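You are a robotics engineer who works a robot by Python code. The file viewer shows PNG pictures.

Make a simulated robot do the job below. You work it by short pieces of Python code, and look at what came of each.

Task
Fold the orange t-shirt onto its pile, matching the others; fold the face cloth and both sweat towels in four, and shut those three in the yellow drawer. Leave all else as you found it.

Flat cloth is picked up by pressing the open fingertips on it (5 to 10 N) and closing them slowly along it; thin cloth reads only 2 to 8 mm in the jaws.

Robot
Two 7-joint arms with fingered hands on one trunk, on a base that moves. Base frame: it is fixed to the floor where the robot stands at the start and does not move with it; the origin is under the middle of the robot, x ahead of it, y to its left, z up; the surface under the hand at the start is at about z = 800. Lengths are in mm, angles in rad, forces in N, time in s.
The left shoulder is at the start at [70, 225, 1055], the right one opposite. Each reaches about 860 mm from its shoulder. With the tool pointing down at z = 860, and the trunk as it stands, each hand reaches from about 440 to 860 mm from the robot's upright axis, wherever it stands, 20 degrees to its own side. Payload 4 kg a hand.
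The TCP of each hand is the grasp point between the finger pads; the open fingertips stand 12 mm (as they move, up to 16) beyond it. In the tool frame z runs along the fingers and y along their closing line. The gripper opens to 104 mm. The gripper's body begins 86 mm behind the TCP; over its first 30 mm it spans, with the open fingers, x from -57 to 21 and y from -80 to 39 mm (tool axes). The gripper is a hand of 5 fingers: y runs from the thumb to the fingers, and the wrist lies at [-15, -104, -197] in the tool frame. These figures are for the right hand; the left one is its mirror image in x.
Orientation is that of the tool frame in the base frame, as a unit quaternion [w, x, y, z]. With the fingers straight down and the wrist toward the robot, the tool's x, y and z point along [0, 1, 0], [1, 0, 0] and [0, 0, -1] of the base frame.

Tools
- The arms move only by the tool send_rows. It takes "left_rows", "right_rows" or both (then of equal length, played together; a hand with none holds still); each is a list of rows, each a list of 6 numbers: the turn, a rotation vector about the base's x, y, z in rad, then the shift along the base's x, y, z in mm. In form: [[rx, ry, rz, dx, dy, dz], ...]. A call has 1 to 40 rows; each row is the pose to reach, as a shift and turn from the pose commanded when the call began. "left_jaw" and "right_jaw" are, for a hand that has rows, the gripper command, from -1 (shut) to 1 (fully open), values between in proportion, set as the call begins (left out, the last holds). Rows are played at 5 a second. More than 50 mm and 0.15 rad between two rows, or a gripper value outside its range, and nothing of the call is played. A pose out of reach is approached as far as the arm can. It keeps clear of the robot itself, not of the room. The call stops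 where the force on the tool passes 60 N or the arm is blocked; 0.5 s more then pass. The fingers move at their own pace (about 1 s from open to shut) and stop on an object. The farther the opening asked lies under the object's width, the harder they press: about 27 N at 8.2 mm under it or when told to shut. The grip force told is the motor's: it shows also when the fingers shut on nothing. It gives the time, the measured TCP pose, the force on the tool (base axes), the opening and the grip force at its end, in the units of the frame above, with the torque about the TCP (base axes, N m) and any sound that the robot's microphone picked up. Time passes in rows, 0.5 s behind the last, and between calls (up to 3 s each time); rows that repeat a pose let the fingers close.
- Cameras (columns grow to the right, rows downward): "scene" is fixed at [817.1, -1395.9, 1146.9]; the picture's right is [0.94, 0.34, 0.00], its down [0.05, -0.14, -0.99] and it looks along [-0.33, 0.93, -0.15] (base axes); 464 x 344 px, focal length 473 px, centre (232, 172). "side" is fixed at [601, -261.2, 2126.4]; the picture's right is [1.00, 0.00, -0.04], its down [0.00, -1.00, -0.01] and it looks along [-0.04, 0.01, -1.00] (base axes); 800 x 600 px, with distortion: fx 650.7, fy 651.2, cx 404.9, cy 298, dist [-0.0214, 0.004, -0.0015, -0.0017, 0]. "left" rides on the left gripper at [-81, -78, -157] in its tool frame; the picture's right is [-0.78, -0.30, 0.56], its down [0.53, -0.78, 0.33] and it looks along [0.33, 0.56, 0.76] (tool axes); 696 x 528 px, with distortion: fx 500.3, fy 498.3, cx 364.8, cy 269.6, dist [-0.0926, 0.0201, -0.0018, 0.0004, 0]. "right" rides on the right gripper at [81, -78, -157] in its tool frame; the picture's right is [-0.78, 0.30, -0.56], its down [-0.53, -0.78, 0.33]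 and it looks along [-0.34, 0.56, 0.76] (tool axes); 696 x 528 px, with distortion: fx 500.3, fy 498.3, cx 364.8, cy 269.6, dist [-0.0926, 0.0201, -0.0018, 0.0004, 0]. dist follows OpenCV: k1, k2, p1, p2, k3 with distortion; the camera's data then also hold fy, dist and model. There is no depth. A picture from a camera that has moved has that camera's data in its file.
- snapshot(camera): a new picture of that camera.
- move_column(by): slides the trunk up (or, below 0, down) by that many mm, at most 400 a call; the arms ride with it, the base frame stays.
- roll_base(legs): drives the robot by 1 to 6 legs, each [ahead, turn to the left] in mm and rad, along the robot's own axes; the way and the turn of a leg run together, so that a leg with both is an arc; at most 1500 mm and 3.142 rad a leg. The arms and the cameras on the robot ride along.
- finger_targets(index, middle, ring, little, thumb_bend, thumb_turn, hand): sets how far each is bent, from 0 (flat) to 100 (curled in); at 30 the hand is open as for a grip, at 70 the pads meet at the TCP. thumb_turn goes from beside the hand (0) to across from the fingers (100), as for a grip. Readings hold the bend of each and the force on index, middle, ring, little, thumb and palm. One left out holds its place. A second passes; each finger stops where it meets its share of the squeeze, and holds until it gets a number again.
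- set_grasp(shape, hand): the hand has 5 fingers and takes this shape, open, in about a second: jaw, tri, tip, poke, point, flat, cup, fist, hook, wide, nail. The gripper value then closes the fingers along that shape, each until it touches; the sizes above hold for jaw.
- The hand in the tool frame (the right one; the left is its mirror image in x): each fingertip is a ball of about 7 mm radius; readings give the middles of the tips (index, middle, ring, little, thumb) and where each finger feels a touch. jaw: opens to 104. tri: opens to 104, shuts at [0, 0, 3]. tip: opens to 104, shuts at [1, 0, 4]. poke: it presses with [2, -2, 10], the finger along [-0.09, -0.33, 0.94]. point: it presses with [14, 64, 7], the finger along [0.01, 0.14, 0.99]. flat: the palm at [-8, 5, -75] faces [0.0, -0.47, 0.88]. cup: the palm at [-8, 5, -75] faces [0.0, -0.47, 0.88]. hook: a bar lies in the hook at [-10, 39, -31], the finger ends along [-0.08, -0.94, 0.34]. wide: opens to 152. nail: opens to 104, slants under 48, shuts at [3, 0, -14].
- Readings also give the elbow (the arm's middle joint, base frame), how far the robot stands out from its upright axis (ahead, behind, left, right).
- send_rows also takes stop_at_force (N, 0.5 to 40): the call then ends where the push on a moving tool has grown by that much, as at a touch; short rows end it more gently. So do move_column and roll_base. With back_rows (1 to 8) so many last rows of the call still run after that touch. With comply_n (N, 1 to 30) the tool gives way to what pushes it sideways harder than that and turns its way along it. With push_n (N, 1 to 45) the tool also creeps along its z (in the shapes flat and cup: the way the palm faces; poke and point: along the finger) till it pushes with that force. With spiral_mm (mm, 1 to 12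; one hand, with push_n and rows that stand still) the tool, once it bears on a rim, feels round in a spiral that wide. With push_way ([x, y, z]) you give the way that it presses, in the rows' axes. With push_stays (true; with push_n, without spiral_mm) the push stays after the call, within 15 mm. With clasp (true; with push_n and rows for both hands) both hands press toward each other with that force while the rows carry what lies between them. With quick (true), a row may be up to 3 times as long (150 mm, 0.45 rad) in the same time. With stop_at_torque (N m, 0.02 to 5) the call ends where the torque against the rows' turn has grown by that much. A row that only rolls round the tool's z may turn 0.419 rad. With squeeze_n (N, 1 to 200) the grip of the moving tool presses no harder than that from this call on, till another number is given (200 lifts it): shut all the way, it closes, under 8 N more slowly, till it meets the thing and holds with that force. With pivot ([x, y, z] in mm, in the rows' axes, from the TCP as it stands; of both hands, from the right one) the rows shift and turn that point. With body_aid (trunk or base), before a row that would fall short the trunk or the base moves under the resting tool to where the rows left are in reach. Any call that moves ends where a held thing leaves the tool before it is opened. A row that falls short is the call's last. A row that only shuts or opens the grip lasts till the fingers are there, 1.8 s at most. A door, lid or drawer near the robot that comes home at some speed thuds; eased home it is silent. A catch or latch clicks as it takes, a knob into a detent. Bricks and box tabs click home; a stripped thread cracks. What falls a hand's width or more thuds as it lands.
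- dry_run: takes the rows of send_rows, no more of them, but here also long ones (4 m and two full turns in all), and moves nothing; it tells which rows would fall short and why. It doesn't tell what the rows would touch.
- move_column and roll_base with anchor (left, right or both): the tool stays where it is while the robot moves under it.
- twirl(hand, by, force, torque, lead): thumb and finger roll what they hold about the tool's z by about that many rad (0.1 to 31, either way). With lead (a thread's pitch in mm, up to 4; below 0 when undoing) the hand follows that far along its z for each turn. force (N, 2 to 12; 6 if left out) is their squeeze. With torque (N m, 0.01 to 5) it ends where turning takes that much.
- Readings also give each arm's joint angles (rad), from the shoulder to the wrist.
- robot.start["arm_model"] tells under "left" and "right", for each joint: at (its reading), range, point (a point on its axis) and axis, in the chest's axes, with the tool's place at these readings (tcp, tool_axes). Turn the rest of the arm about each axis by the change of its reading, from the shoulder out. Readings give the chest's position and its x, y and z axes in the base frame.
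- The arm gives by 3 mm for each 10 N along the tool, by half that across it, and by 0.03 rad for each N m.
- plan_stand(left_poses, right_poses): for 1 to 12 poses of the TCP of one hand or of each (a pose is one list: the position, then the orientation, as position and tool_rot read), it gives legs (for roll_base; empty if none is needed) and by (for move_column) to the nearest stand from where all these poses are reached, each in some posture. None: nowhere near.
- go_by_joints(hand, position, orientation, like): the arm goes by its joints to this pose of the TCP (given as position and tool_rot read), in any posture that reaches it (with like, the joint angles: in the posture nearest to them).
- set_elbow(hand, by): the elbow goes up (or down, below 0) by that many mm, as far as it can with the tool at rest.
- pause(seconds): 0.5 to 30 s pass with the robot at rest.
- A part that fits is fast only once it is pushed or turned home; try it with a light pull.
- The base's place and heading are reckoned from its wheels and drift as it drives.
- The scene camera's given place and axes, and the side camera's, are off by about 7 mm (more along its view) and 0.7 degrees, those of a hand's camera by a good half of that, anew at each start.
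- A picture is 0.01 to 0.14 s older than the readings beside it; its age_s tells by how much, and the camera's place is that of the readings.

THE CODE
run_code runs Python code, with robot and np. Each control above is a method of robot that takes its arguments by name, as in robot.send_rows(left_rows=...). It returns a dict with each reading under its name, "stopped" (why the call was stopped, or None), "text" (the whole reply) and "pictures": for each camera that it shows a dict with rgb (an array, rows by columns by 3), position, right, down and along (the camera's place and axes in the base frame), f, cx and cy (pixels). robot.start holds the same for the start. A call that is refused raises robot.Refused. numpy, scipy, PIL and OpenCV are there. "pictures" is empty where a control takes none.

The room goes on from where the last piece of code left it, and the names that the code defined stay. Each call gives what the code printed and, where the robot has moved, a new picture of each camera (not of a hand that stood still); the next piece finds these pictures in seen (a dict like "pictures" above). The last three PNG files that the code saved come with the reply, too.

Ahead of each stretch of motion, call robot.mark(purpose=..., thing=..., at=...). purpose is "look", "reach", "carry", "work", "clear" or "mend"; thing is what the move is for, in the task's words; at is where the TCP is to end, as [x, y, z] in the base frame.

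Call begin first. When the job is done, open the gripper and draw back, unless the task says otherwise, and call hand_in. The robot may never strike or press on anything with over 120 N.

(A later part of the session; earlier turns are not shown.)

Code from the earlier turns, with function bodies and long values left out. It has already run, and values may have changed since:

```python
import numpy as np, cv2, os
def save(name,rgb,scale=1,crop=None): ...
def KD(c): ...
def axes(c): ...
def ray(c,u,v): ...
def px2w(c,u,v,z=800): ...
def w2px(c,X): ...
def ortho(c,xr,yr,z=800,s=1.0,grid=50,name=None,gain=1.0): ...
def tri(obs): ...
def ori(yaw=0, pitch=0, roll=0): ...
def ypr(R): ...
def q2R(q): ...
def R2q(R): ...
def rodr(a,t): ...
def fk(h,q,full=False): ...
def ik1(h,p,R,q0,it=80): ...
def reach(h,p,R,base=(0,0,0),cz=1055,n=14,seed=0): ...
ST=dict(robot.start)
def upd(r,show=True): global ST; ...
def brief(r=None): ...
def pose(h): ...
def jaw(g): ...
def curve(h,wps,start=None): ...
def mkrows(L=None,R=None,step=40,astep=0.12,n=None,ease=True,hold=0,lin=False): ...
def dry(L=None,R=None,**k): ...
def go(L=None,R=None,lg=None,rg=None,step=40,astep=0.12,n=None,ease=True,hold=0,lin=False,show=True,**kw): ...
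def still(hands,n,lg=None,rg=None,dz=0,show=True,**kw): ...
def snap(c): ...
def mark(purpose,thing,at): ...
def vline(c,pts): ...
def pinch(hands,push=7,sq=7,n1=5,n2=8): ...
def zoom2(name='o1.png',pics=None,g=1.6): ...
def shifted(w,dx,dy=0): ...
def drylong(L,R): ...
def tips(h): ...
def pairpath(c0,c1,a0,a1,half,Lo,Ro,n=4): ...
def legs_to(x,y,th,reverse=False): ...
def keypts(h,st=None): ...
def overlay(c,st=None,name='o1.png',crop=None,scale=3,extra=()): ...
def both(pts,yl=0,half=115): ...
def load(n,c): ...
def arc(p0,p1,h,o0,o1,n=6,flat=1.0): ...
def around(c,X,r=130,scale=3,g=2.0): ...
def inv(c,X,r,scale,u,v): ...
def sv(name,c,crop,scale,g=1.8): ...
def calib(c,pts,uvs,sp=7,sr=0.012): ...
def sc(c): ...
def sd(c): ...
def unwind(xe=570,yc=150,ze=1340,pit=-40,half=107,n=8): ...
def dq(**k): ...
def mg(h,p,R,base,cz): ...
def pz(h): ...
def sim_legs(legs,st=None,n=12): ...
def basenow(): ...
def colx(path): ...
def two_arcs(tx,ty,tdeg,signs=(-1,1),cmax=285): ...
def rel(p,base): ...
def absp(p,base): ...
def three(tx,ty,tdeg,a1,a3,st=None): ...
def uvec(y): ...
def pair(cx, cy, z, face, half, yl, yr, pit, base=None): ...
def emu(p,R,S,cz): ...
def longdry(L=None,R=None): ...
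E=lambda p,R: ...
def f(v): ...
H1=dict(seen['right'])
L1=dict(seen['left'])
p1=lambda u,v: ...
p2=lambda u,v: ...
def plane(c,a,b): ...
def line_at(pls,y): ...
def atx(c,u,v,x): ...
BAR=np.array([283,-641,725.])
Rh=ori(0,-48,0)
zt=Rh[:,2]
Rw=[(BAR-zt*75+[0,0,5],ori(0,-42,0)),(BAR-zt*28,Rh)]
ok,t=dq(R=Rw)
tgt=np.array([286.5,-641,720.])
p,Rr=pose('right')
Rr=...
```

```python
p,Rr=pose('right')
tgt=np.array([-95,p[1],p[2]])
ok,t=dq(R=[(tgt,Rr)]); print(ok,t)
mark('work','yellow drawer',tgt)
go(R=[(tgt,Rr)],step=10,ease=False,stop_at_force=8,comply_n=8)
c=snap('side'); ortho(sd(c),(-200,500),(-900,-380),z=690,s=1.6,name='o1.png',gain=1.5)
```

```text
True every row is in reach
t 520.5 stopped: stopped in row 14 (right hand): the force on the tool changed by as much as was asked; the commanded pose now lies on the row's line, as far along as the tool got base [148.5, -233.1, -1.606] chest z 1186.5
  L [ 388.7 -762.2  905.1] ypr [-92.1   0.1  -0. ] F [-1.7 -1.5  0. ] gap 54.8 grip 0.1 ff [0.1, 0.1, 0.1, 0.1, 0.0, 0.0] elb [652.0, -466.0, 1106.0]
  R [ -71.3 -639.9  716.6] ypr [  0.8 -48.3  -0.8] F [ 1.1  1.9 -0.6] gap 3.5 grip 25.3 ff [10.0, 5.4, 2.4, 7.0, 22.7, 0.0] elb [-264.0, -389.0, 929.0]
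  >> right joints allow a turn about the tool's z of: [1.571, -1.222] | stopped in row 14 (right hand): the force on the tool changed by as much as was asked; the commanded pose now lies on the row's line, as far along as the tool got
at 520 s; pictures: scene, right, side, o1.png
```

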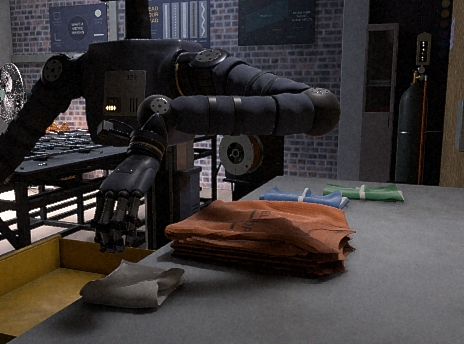

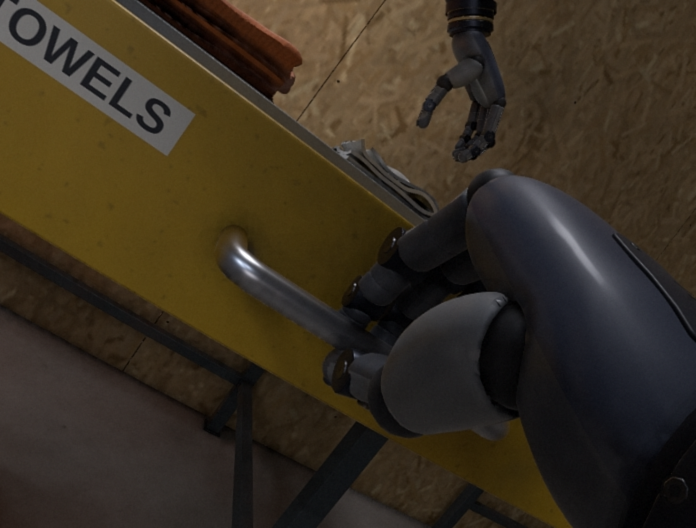

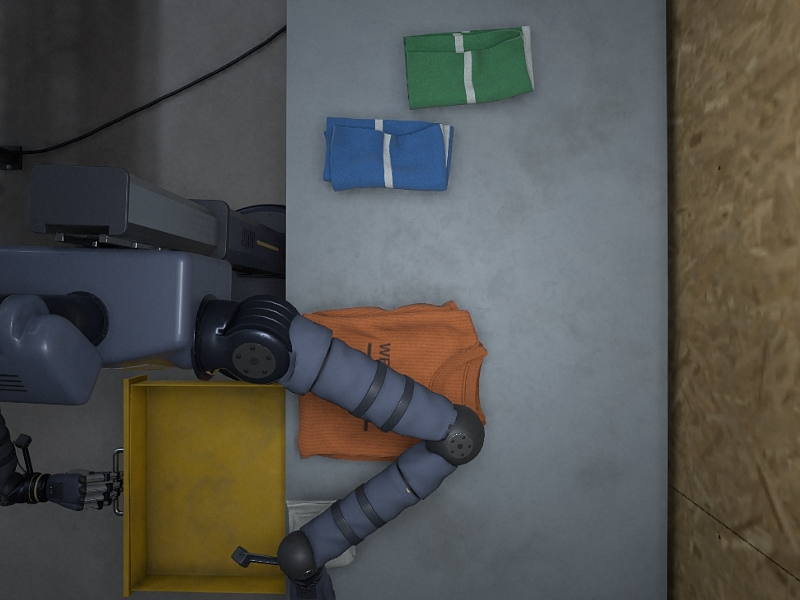

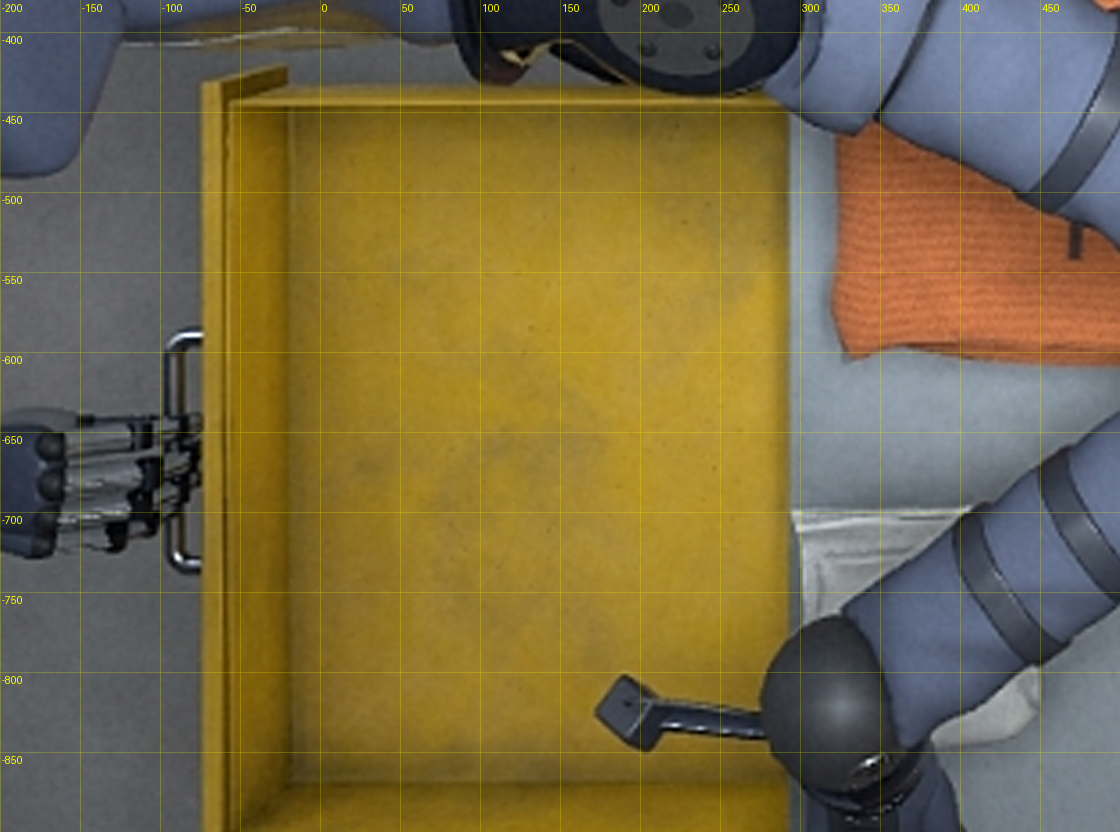

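```python
SD3=snap('side'); L3=snap('left'); SC3=snap('scene')
for uv in [(440,855),(470,854),(500,851),(520,845),(533,830),(530,751),(431,751)]:
    print(uv,px2w(sd(SD3),uv[0]/1.5-.5,uv[1]/1.5-.5,815).round(0))
ortho(L1,(280,500),(-860,-640),z=815,s=4,name='o1.png',gain=2.0,grid=20)
sv('o2.png',H1,(220,200,420,400),5,1.6)
sv('o3.png',SC3,(0,220,232,344),5,1.6)
# drawer floor from the scene camera: inner bottom corner of front and near side
print(tri([(sc(SC3),59,268),(sd(SD3),147,387)]))
print(tri([(sc(SC3),59,238),(sd(SD3),131,384)]))
```

```text
(440, 855) [ 337. -802.  815.]
(470, 854) [ 378. -800.  815.]
(500, 851) [ 418. -795.  815.]
(520, 845) [ 446. -786.  815.]
(533, 830) [ 463. -766.  815.]
(530, 751) [ 459. -659.  815.]
(431, 751) [ 325. -661.  815.]
(array([ -17.8, -448.4,  689.4]), [array([-0.7, -0.2]), array([ 0.7, -0.4])])
(array([ -21.2, -433.9,  765.8]), [array([0.2, 0.1]), array([-0.2,  0.1])])
at 520 s; pictures: o1.png, o2.png, o3.png
```

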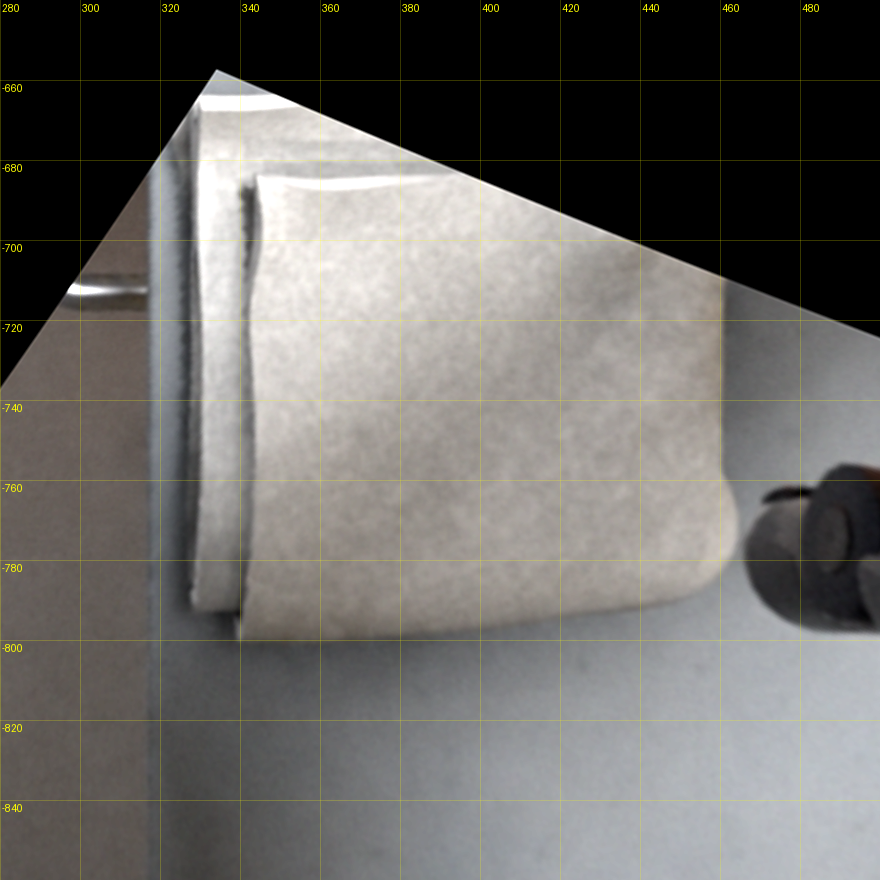

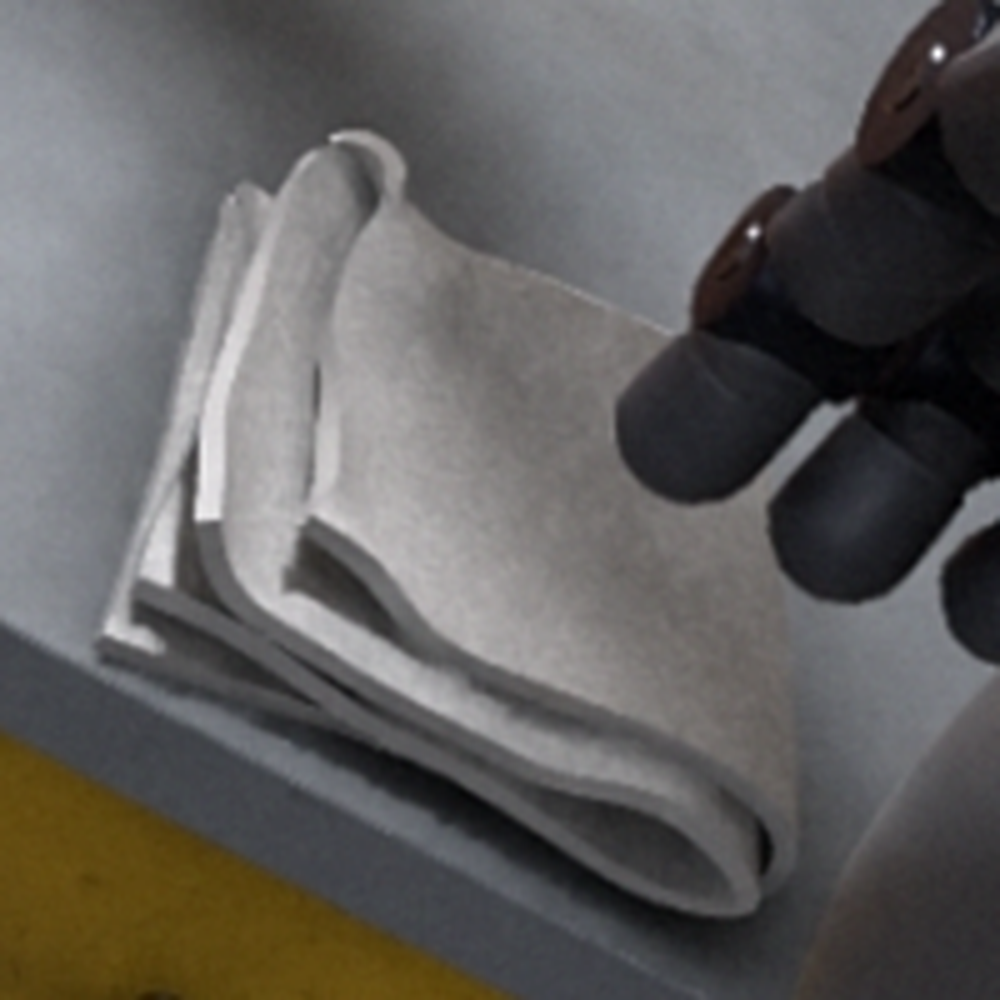

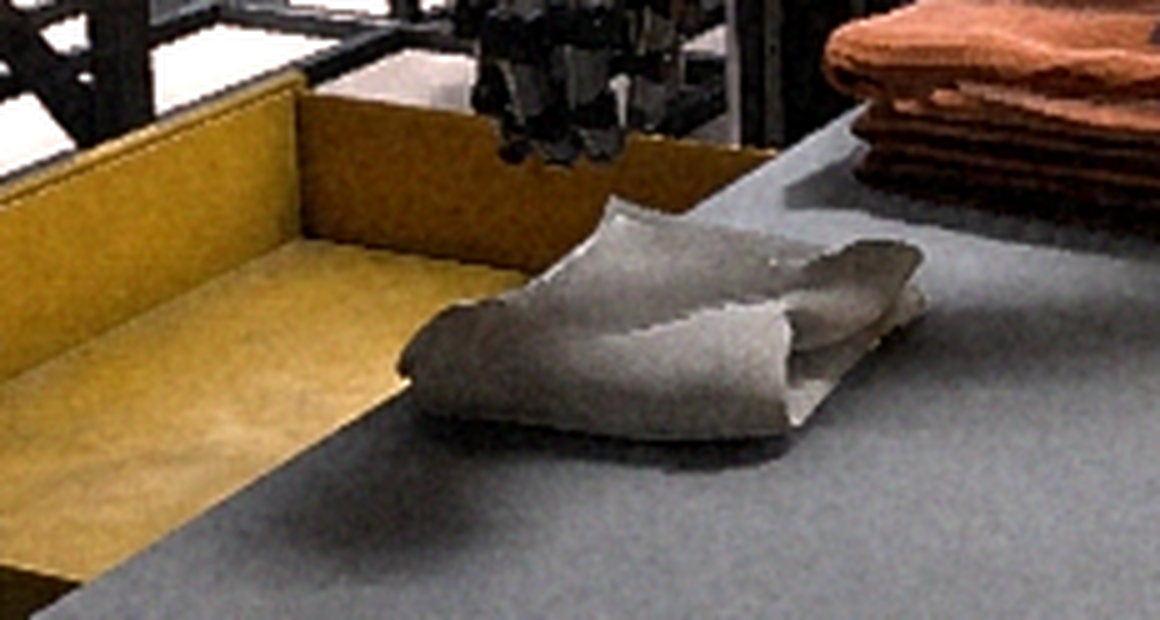

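```python
def pinch2(hands,push=9,sq=8,n1=4,n2=8):
    still(hands,n1,push_n=push,push_way=[0,0,-1],show=False)
    for h in hands: print('  down',h,pose(h)[0],tips(h)[:,2].round(0),ST[h+'_finger forces'])
    kw={('lg' if h=='left' else 'rg'):0 for h in hands}
    return still(hands,n2,push_n=push,push_way=[0,0,-1],squeeze_n=sq,**kw)
pr,Rr=pose('right'); pl,Rl=pose('left')
RL=ori(-87,18,0); tgt=np.array([388,-782,824.])
Rw=[(pr-Rr[:,2]*38,Rr),(np.array([-140,-640,820]),ori(0,-35,0)),(np.array([-130,-630,930]),ori(0,-20,0))]
Lw=[(np.array([389,-772,885]),ori(-90,8,0)),(np.array([388,-782,852]),RL),(tgt,RL)]
ok,t=dq(L=Lw,R=Rw,step=25); print(ok,t)
if ok:
    mark('clear','yellow drawer handle',Rw[-1][0])
    still(['right'],2,rg=44,show=False); print(ST['right_finger_gap'],ST['right_force'])
    mark('reach','face cloth',tgt)
    go(L=Lw,R=Rw,lg=46,step=25)
    print(tips('left').round(0))
    c=snap('scene'); sv('o3.png',c,(40,200,232,330),6,1.6)
```

```text
True every row is in reach
44.2 [-0.4, -0.3, 0.0]
t 524.8 stopped: None base [148.5, -233.1, -1.606] chest z 1186.5
  L [ 388.  -782.3  823.7] ypr [-86.9  18.    0.3] F [-0.5  0.2  1.5] gap 46.0 grip 0.0 ff [0.0, 0.1, 0.1, 0.1, 0.0, 0.0] elb [607.0, -513.0, 1072.0]
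  R [-129.7 -629.7  930.2] ypr [  0.1 -19.6  -0.1] F [-2.9 -0.6 -2.3] gap 44.2 grip 0.2 ff [0.0, 0.0, 0.1, 0.0, 0.1, 0.1] elb [-386.0, -348.0, 1073.0]
  >> left joints allow a turn about the tool's z of: [2.269, -2.443] | right joints allow a turn about the tool's z of: [0.873, -2.269]
[[ 383. -810.  810.]
 [ 400. -808.  811.]
 [ 416. -810.  813.]
 [ 433. -815.  825.]
 [ 387. -752.  831.]]
at 525 s; pictures: scene, right, left, side, o3.png
```

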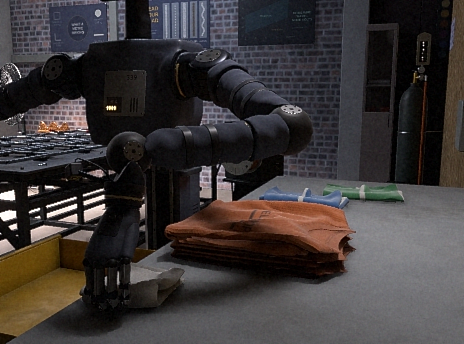

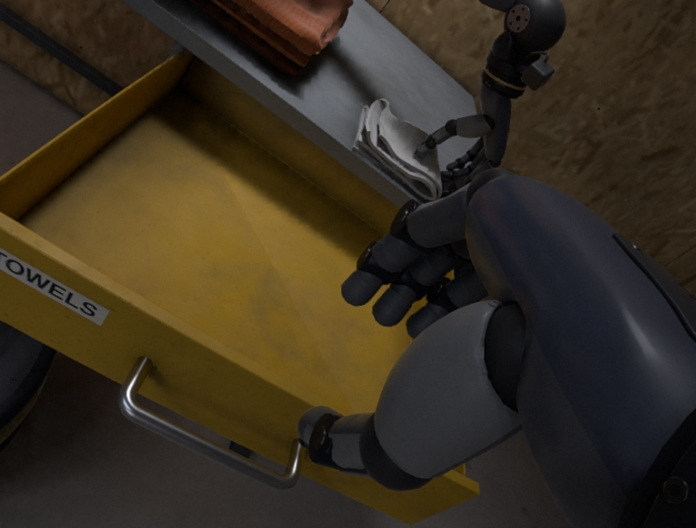

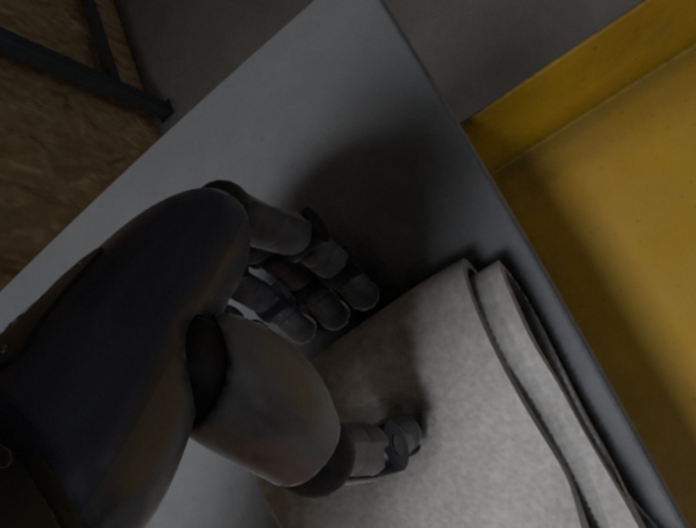

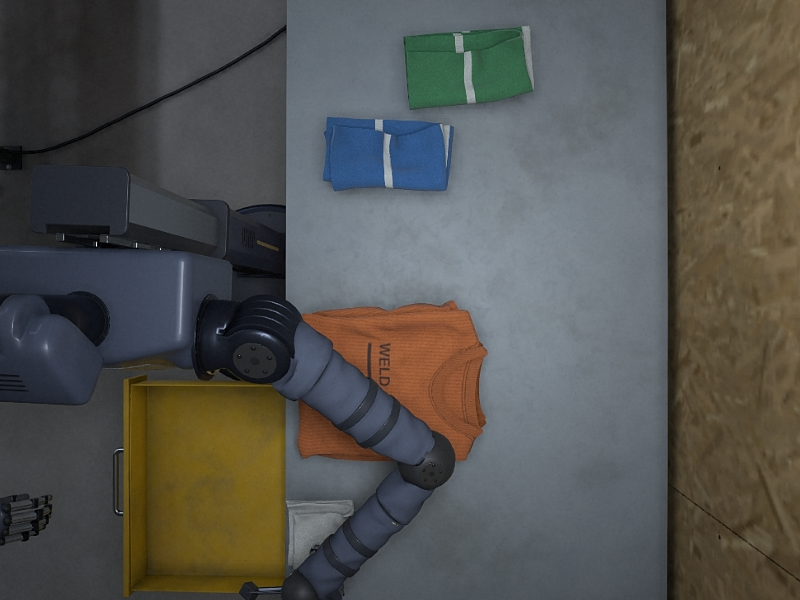

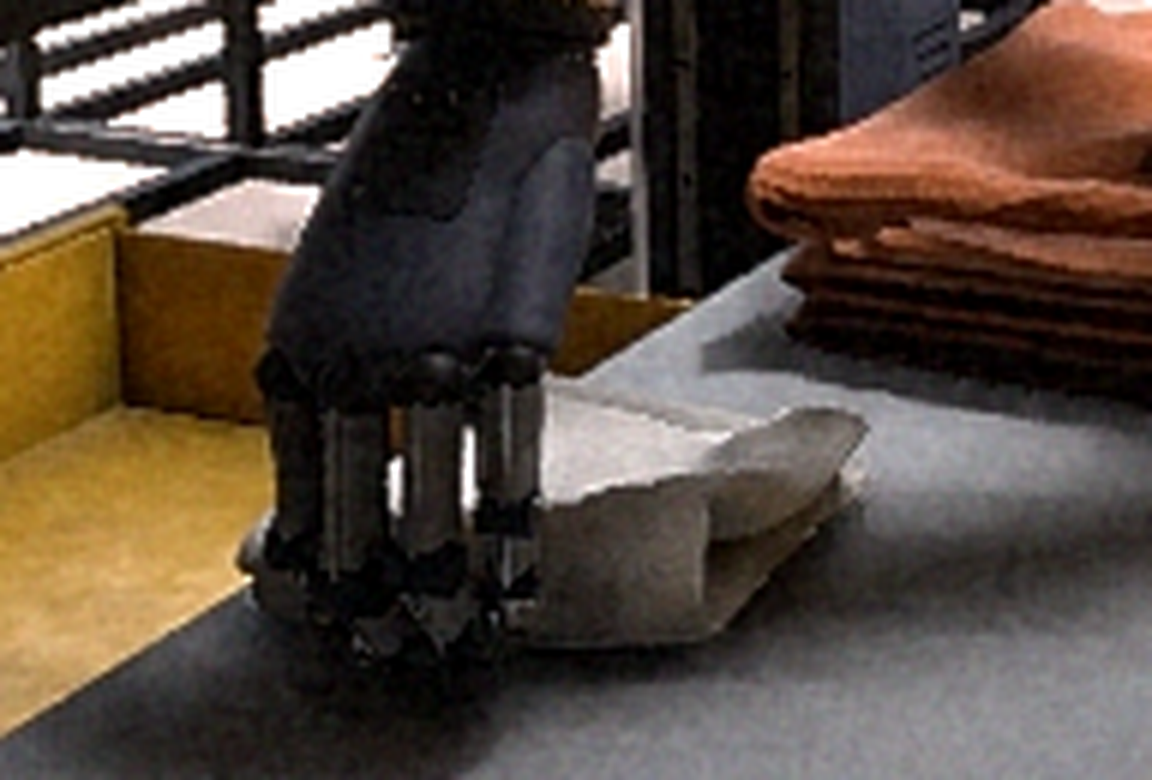

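```python
def repitch(h,Rn,idx):
    p,R_=pose(h); t=np.array(ST[h+'_fingertips'])[idx]; w=p+R_@t
    return (w-Rn@t,Rn)
mark('reach','face cloth',(388,-780,817))
go(L=[repitch('left',ori(-87,9,0),1)],n=5,push_n=9,push_way=[0,0,-1])
print(tips('left').round(0))
still(['left'],8,lg=0,push_n=9,push_way=[0,0,-1],squeeze_n=9)
print(tips('left').round(0))
p,R_=pose('left')
mark('carry','face cloth',p+[0,8,40])
go(L=[(p+[0,8,40],ori(-87,4,0))],step=12,lg=0,squeeze_n=14)
print(tips('left').round(0))
c=snap('scene'); sv('o3.png',c,(40,200,232,330),6,1.6)
c=snap('right'); sv('o2.png',c,(320,40,540,240),5,2)
```

```text
t 526.1 stopped: None base [148.5, -233.1, -1.606] chest z 1186.6
  L [ 387.8 -781.1  815.9] ypr [-87.    9.   -0.2] F [-0.5 -1.3  6.5] gap 46.5 grip 0.0 ff [0.4, 0.0, 0.1, 0.0, 0.0, 0.1] elb [620.0, -493.0, 1067.0]
  R [-130.1 -628.7  930.1] ypr [  0.1 -20.   -0.1] F [-3.2 -1.7 -2.1] gap 44.2 grip 0.1 ff [0.1, 0.0, 0.0, 0.0, 0.1, 0.1] elb [-386.0, -347.0, 1073.0]
  >> left joints allow a turn about the tool's z of: [3.316, -2.443]
[[ 383. -810.  808.]
 [ 400. -809.  807.]
 [ 416. -810.  810.]
 [ 433. -813.  822.]
 [ 387. -750.  819.]]
t 528.8 stopped: None base [148.5, -233.1, -1.606] chest z 1186.6
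  L [ 387.6 -780.2  816. ] ypr [-87.    9.2  -0.2] F [ 0.9 -0.2 11.7] gap 3.5 grip 9.1 ff [0.0, 0.0, 0.0, 0.0, 0.0, 0.0] elb [620.0, -493.0, 1067.0]
  R [-130.2 -628.1  930.5] ypr [  0.2 -19.9  -0.2] F [-3.2 -1.1 -2.1] gap 44.2 grip 0.0 ff [0.0, 0.1, 0.0, 0.0, 0.1, 0.1] elb [-386.0, -347.0, 1073.0]
  >> left joints allow a turn about the tool's z of: [3.316, -2.443]
[[ 382. -781.  812.]
 [ 398. -780.  813.]
 [ 416. -779.  816.]
 [ 431. -782.  827.]
 [ 386. -753.  817.]]
t 530.2 stopped: None base [148.5, -233.2, -1.606] chest z 1186.5
  L [ 388.1 -771.9  850.3] ypr [-87.    3.7   0.2] F [ 0.3 -1.8 -2.6] gap 0.0 grip 13.7 ff [0.0, 0.0, 0.0, 0.0, 0.0, 0.0] elb [634.0, -479.0, 1078.0]
  R [-129.9 -629.4  930.2] ypr [  0.1 -19.8  -0.1] F [-3.5  1.2 -0.8] gap 44.2 grip 0.1 ff [0.1, 0.0, 0.0, 0.0, 0.0, 0.0] elb [-386.0, -347.0, 1073.0]
  >> left joints allow a turn about the tool's z of: [3.665, -2.094]
[[ 382. -770.  849.]
 [ 399. -771.  846.]
 [ 416. -771.  850.]
 [ 432. -773.  862.]
 [ 387. -750.  848.]]
at 530 s; pictures: scene, left, side, o3.png, o2.png
```

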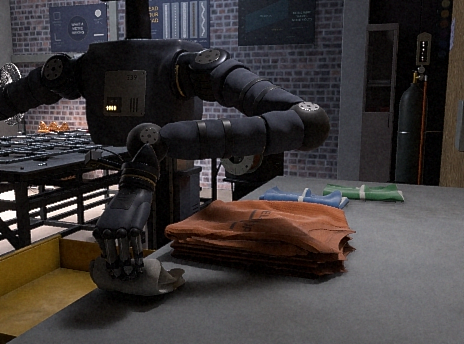

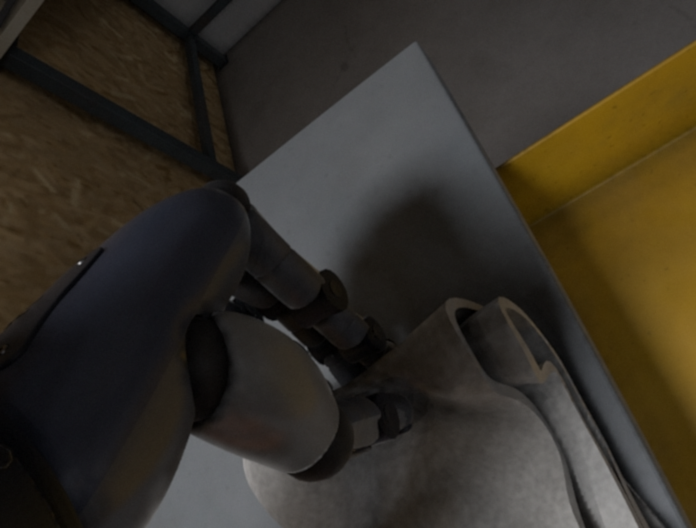

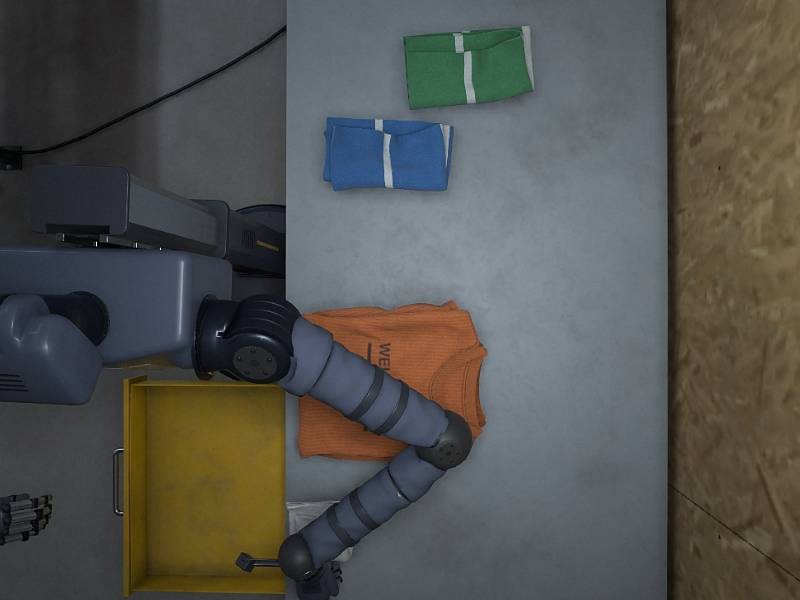

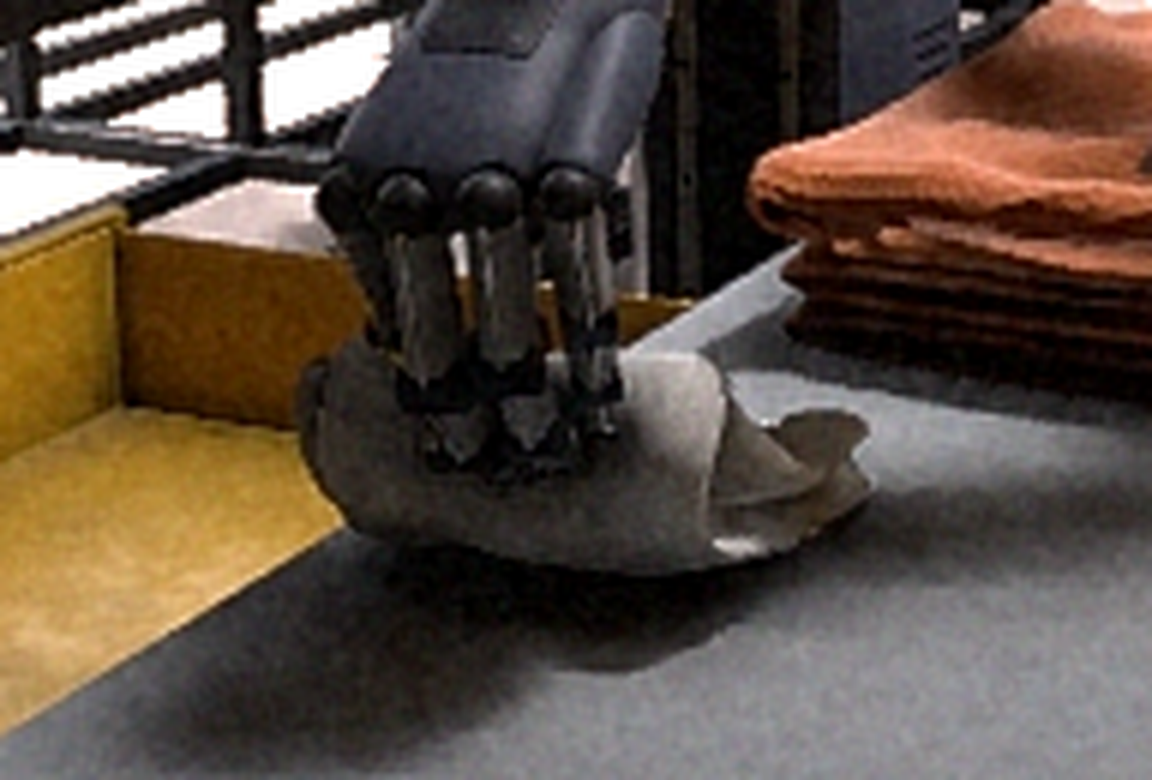

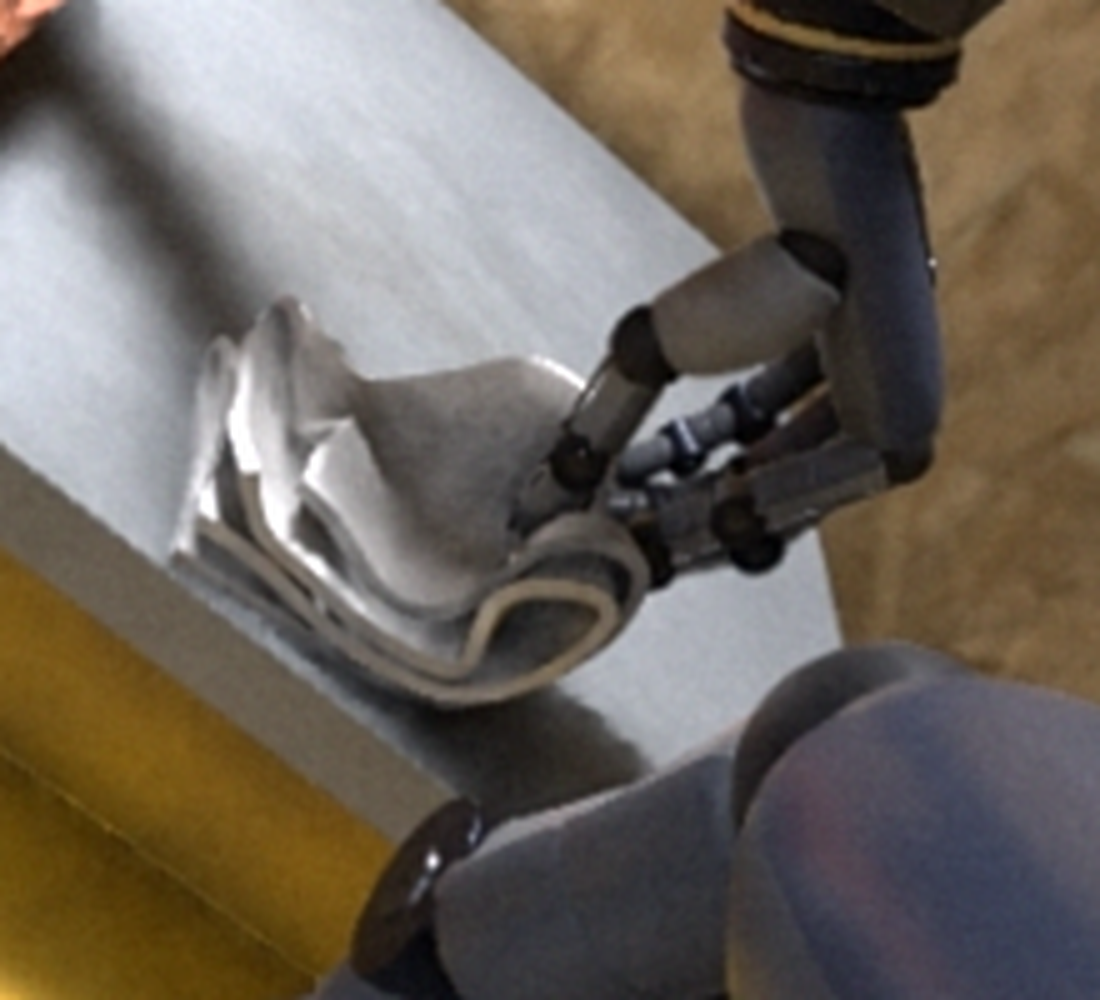

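```python
Lw=[(np.array([386,-748,905]),ori(-89,0,0)),(np.array([370,-745,945]),ori(-105,0,0)),(np.array([300,-765,945]),ori(-148,0,0)),(np.array([240,-778,880]),ori(-178,0,0))]
Lfull=Lw+[(np.array([235,-778,800]),ori(-178,0,0)),(np.array([125,-778,712]),ori(-178,8,0))]
print(dq(L=Lfull))
ok,t=dq(L=Lw,step=22,astep=0.09); print(ok,t)
if ok:
    mark('carry','face cloth',(125,-778,712))
    go(L=Lw,step=22,astep=0.09)
    print(tips('left').round(0))
    c=snap('scene'); sv('o3.png',c,(0,200,192,344),6,1.6); SCa=c
    c=snap('right'); sv('o2.png',c,(280,40,540,300),4,2); Ra=c
```

```text
(True, 'every row is in reach')
True every row is in reach
t 535.4 stopped: None base [148.5, -233.1, -1.606] chest z 1187.4
  L [ 239.5 -778.7  879.8] ypr [-178.1    0.1   -0.2] F [-1.6 -0.5  0.8] gap 0.0 grip 13.5 ff [0.0, 0.0, 0.0, 0.0, 0.0, 0.1] elb [553.0, -561.0, 1070.0]
  R [-129.9 -629.5  929.9] ypr [  0.1 -19.8  -0.1] F [-1.9  1.8  0.1] gap 44.2 grip 0.1 ff [0.1, 0.0, 0.0, 0.0, 0.0, 0.0] elb [-386.0, -347.0, 1074.0]
  >> left joints allow a turn about the tool's z of: [2.269, -3.491]
[[ 240. -772.  877.]
 [ 241. -790.  876.]
 [ 240. -807.  879.]
 [ 238. -822.  892.]
 [ 260. -774.  876.]]
at 536 s; pictures: scene, left, side, o3.png, o2.png
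```

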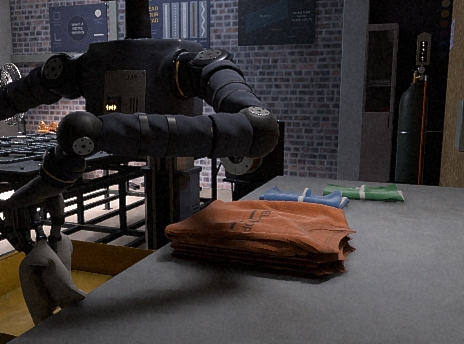

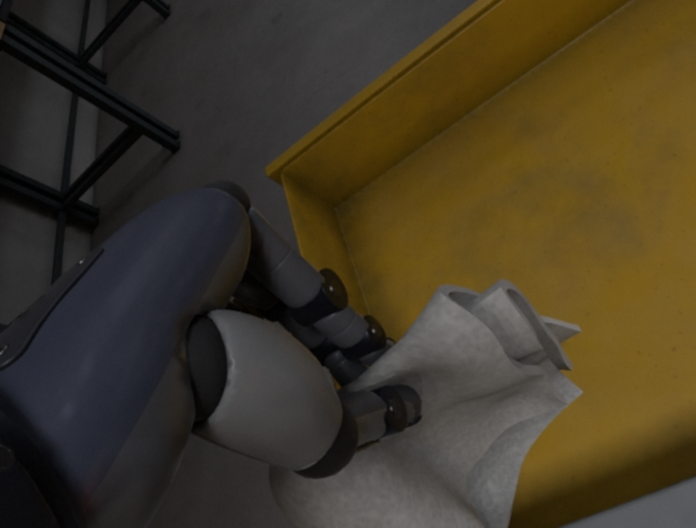

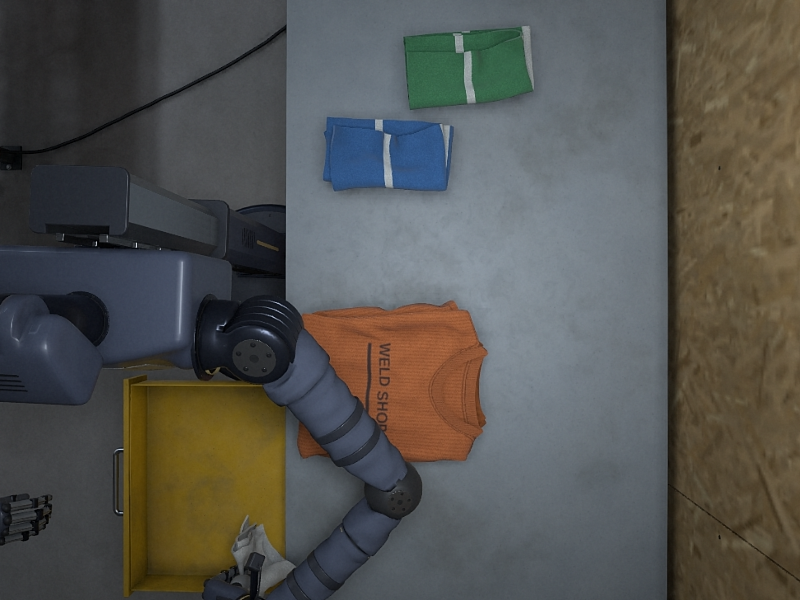

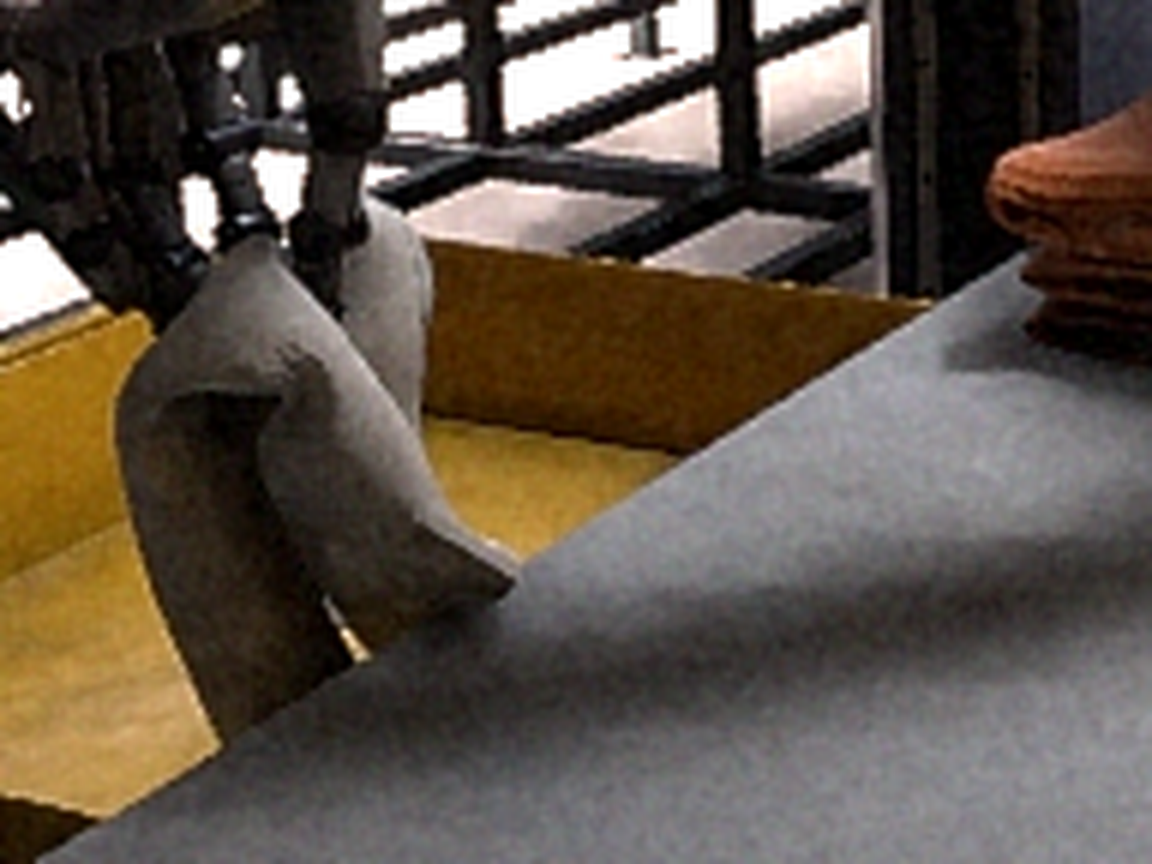

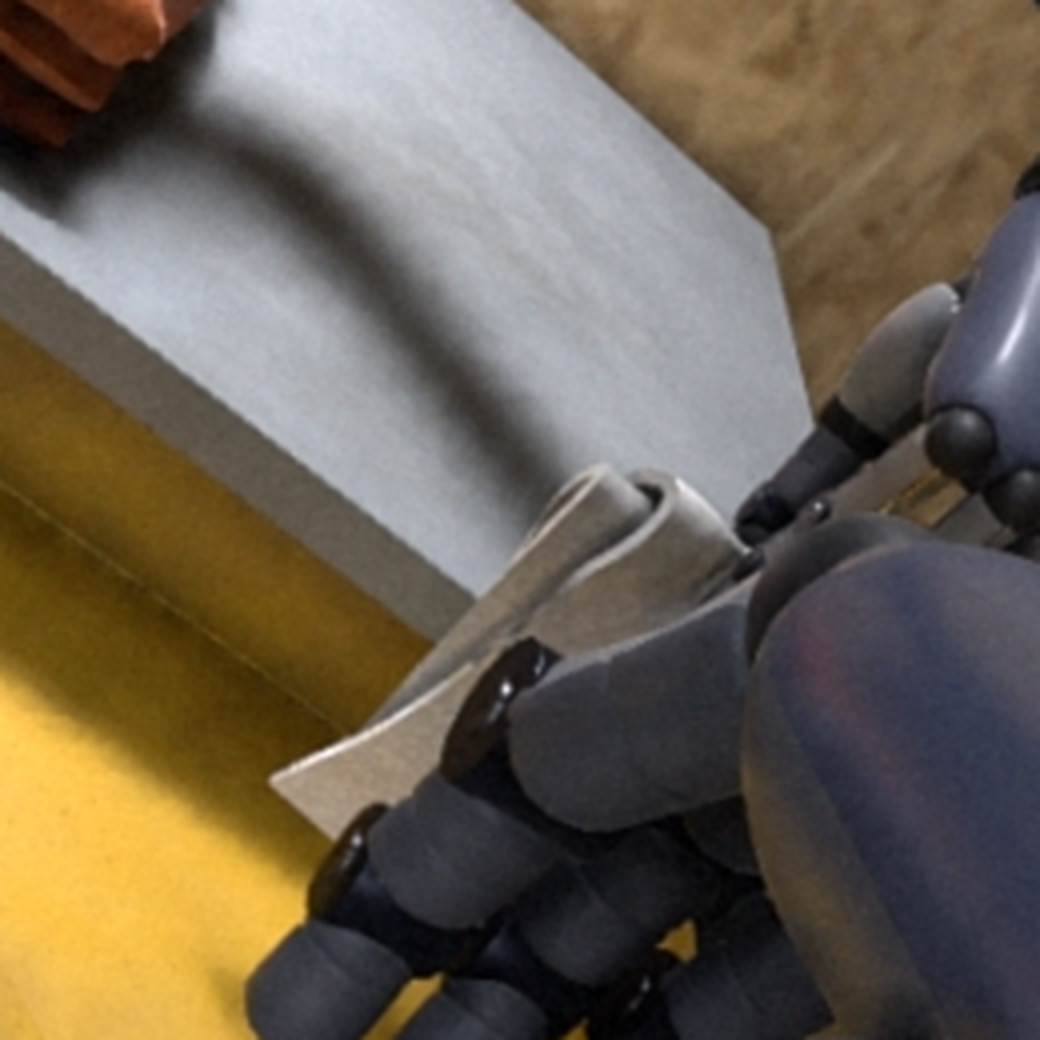

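```python
Lw=[(np.array([215,-774,820]),ori(-178,0,0)),(np.array([165,-774,765]),ori(-178,3,0)),(np.array([115,-774,728]),ori(-178,6,0)),(np.array([95,-774,716]),ori(-178,8,0))]
ok,t=dq(L=Lw,step=15); print(ok,t)
if ok:
    mark('carry','face cloth',Lw[-1][0])
    go(L=Lw,step=15)
    print(tips('left').round(0))
    c=snap('side'); ortho(sd(c),(-50,350),(-900,-620),z=705,s=3,name='o1.png',gain=1.5)
    c=snap('left'); sv('o2.png',c,(200,150,696,528),2.4,2)
```

```text
True every row is in reach
t 541.5 stopped: None base [148.5, -233.1, -1.606] chest z 1186.6
  L [  95.7 -773.3  716.5] ypr [-177.7    7.9    0.4] F [-1.1 -0.7  2.1] gap 0.0 grip 13.7 ff [0.1, 0.0, 0.0, 0.1, 0.0, 0.1] elb [400.0, -587.0, 1005.1]
  R [-129.9 -629.4  930. ] ypr [  0.1 -19.8  -0.1] F [-2.5  1.6 -0.6] gap 44.2 grip 0.1 ff [0.0, 0.1, 0.1, 0.0, 0.1, 0.1] elb [-386.0, -347.0, 1073.0]
  >> left joints allow a turn about the tool's z of: [0.524, -2.269]
[[  97. -767.  714.]
 [  98. -784.  713.]
 [  97. -801.  716.]
 [  93. -817.  728.]
 [ 117. -768.  716.]]
at 541 s; pictures: scene, left, side, o1.png, o2.png
```

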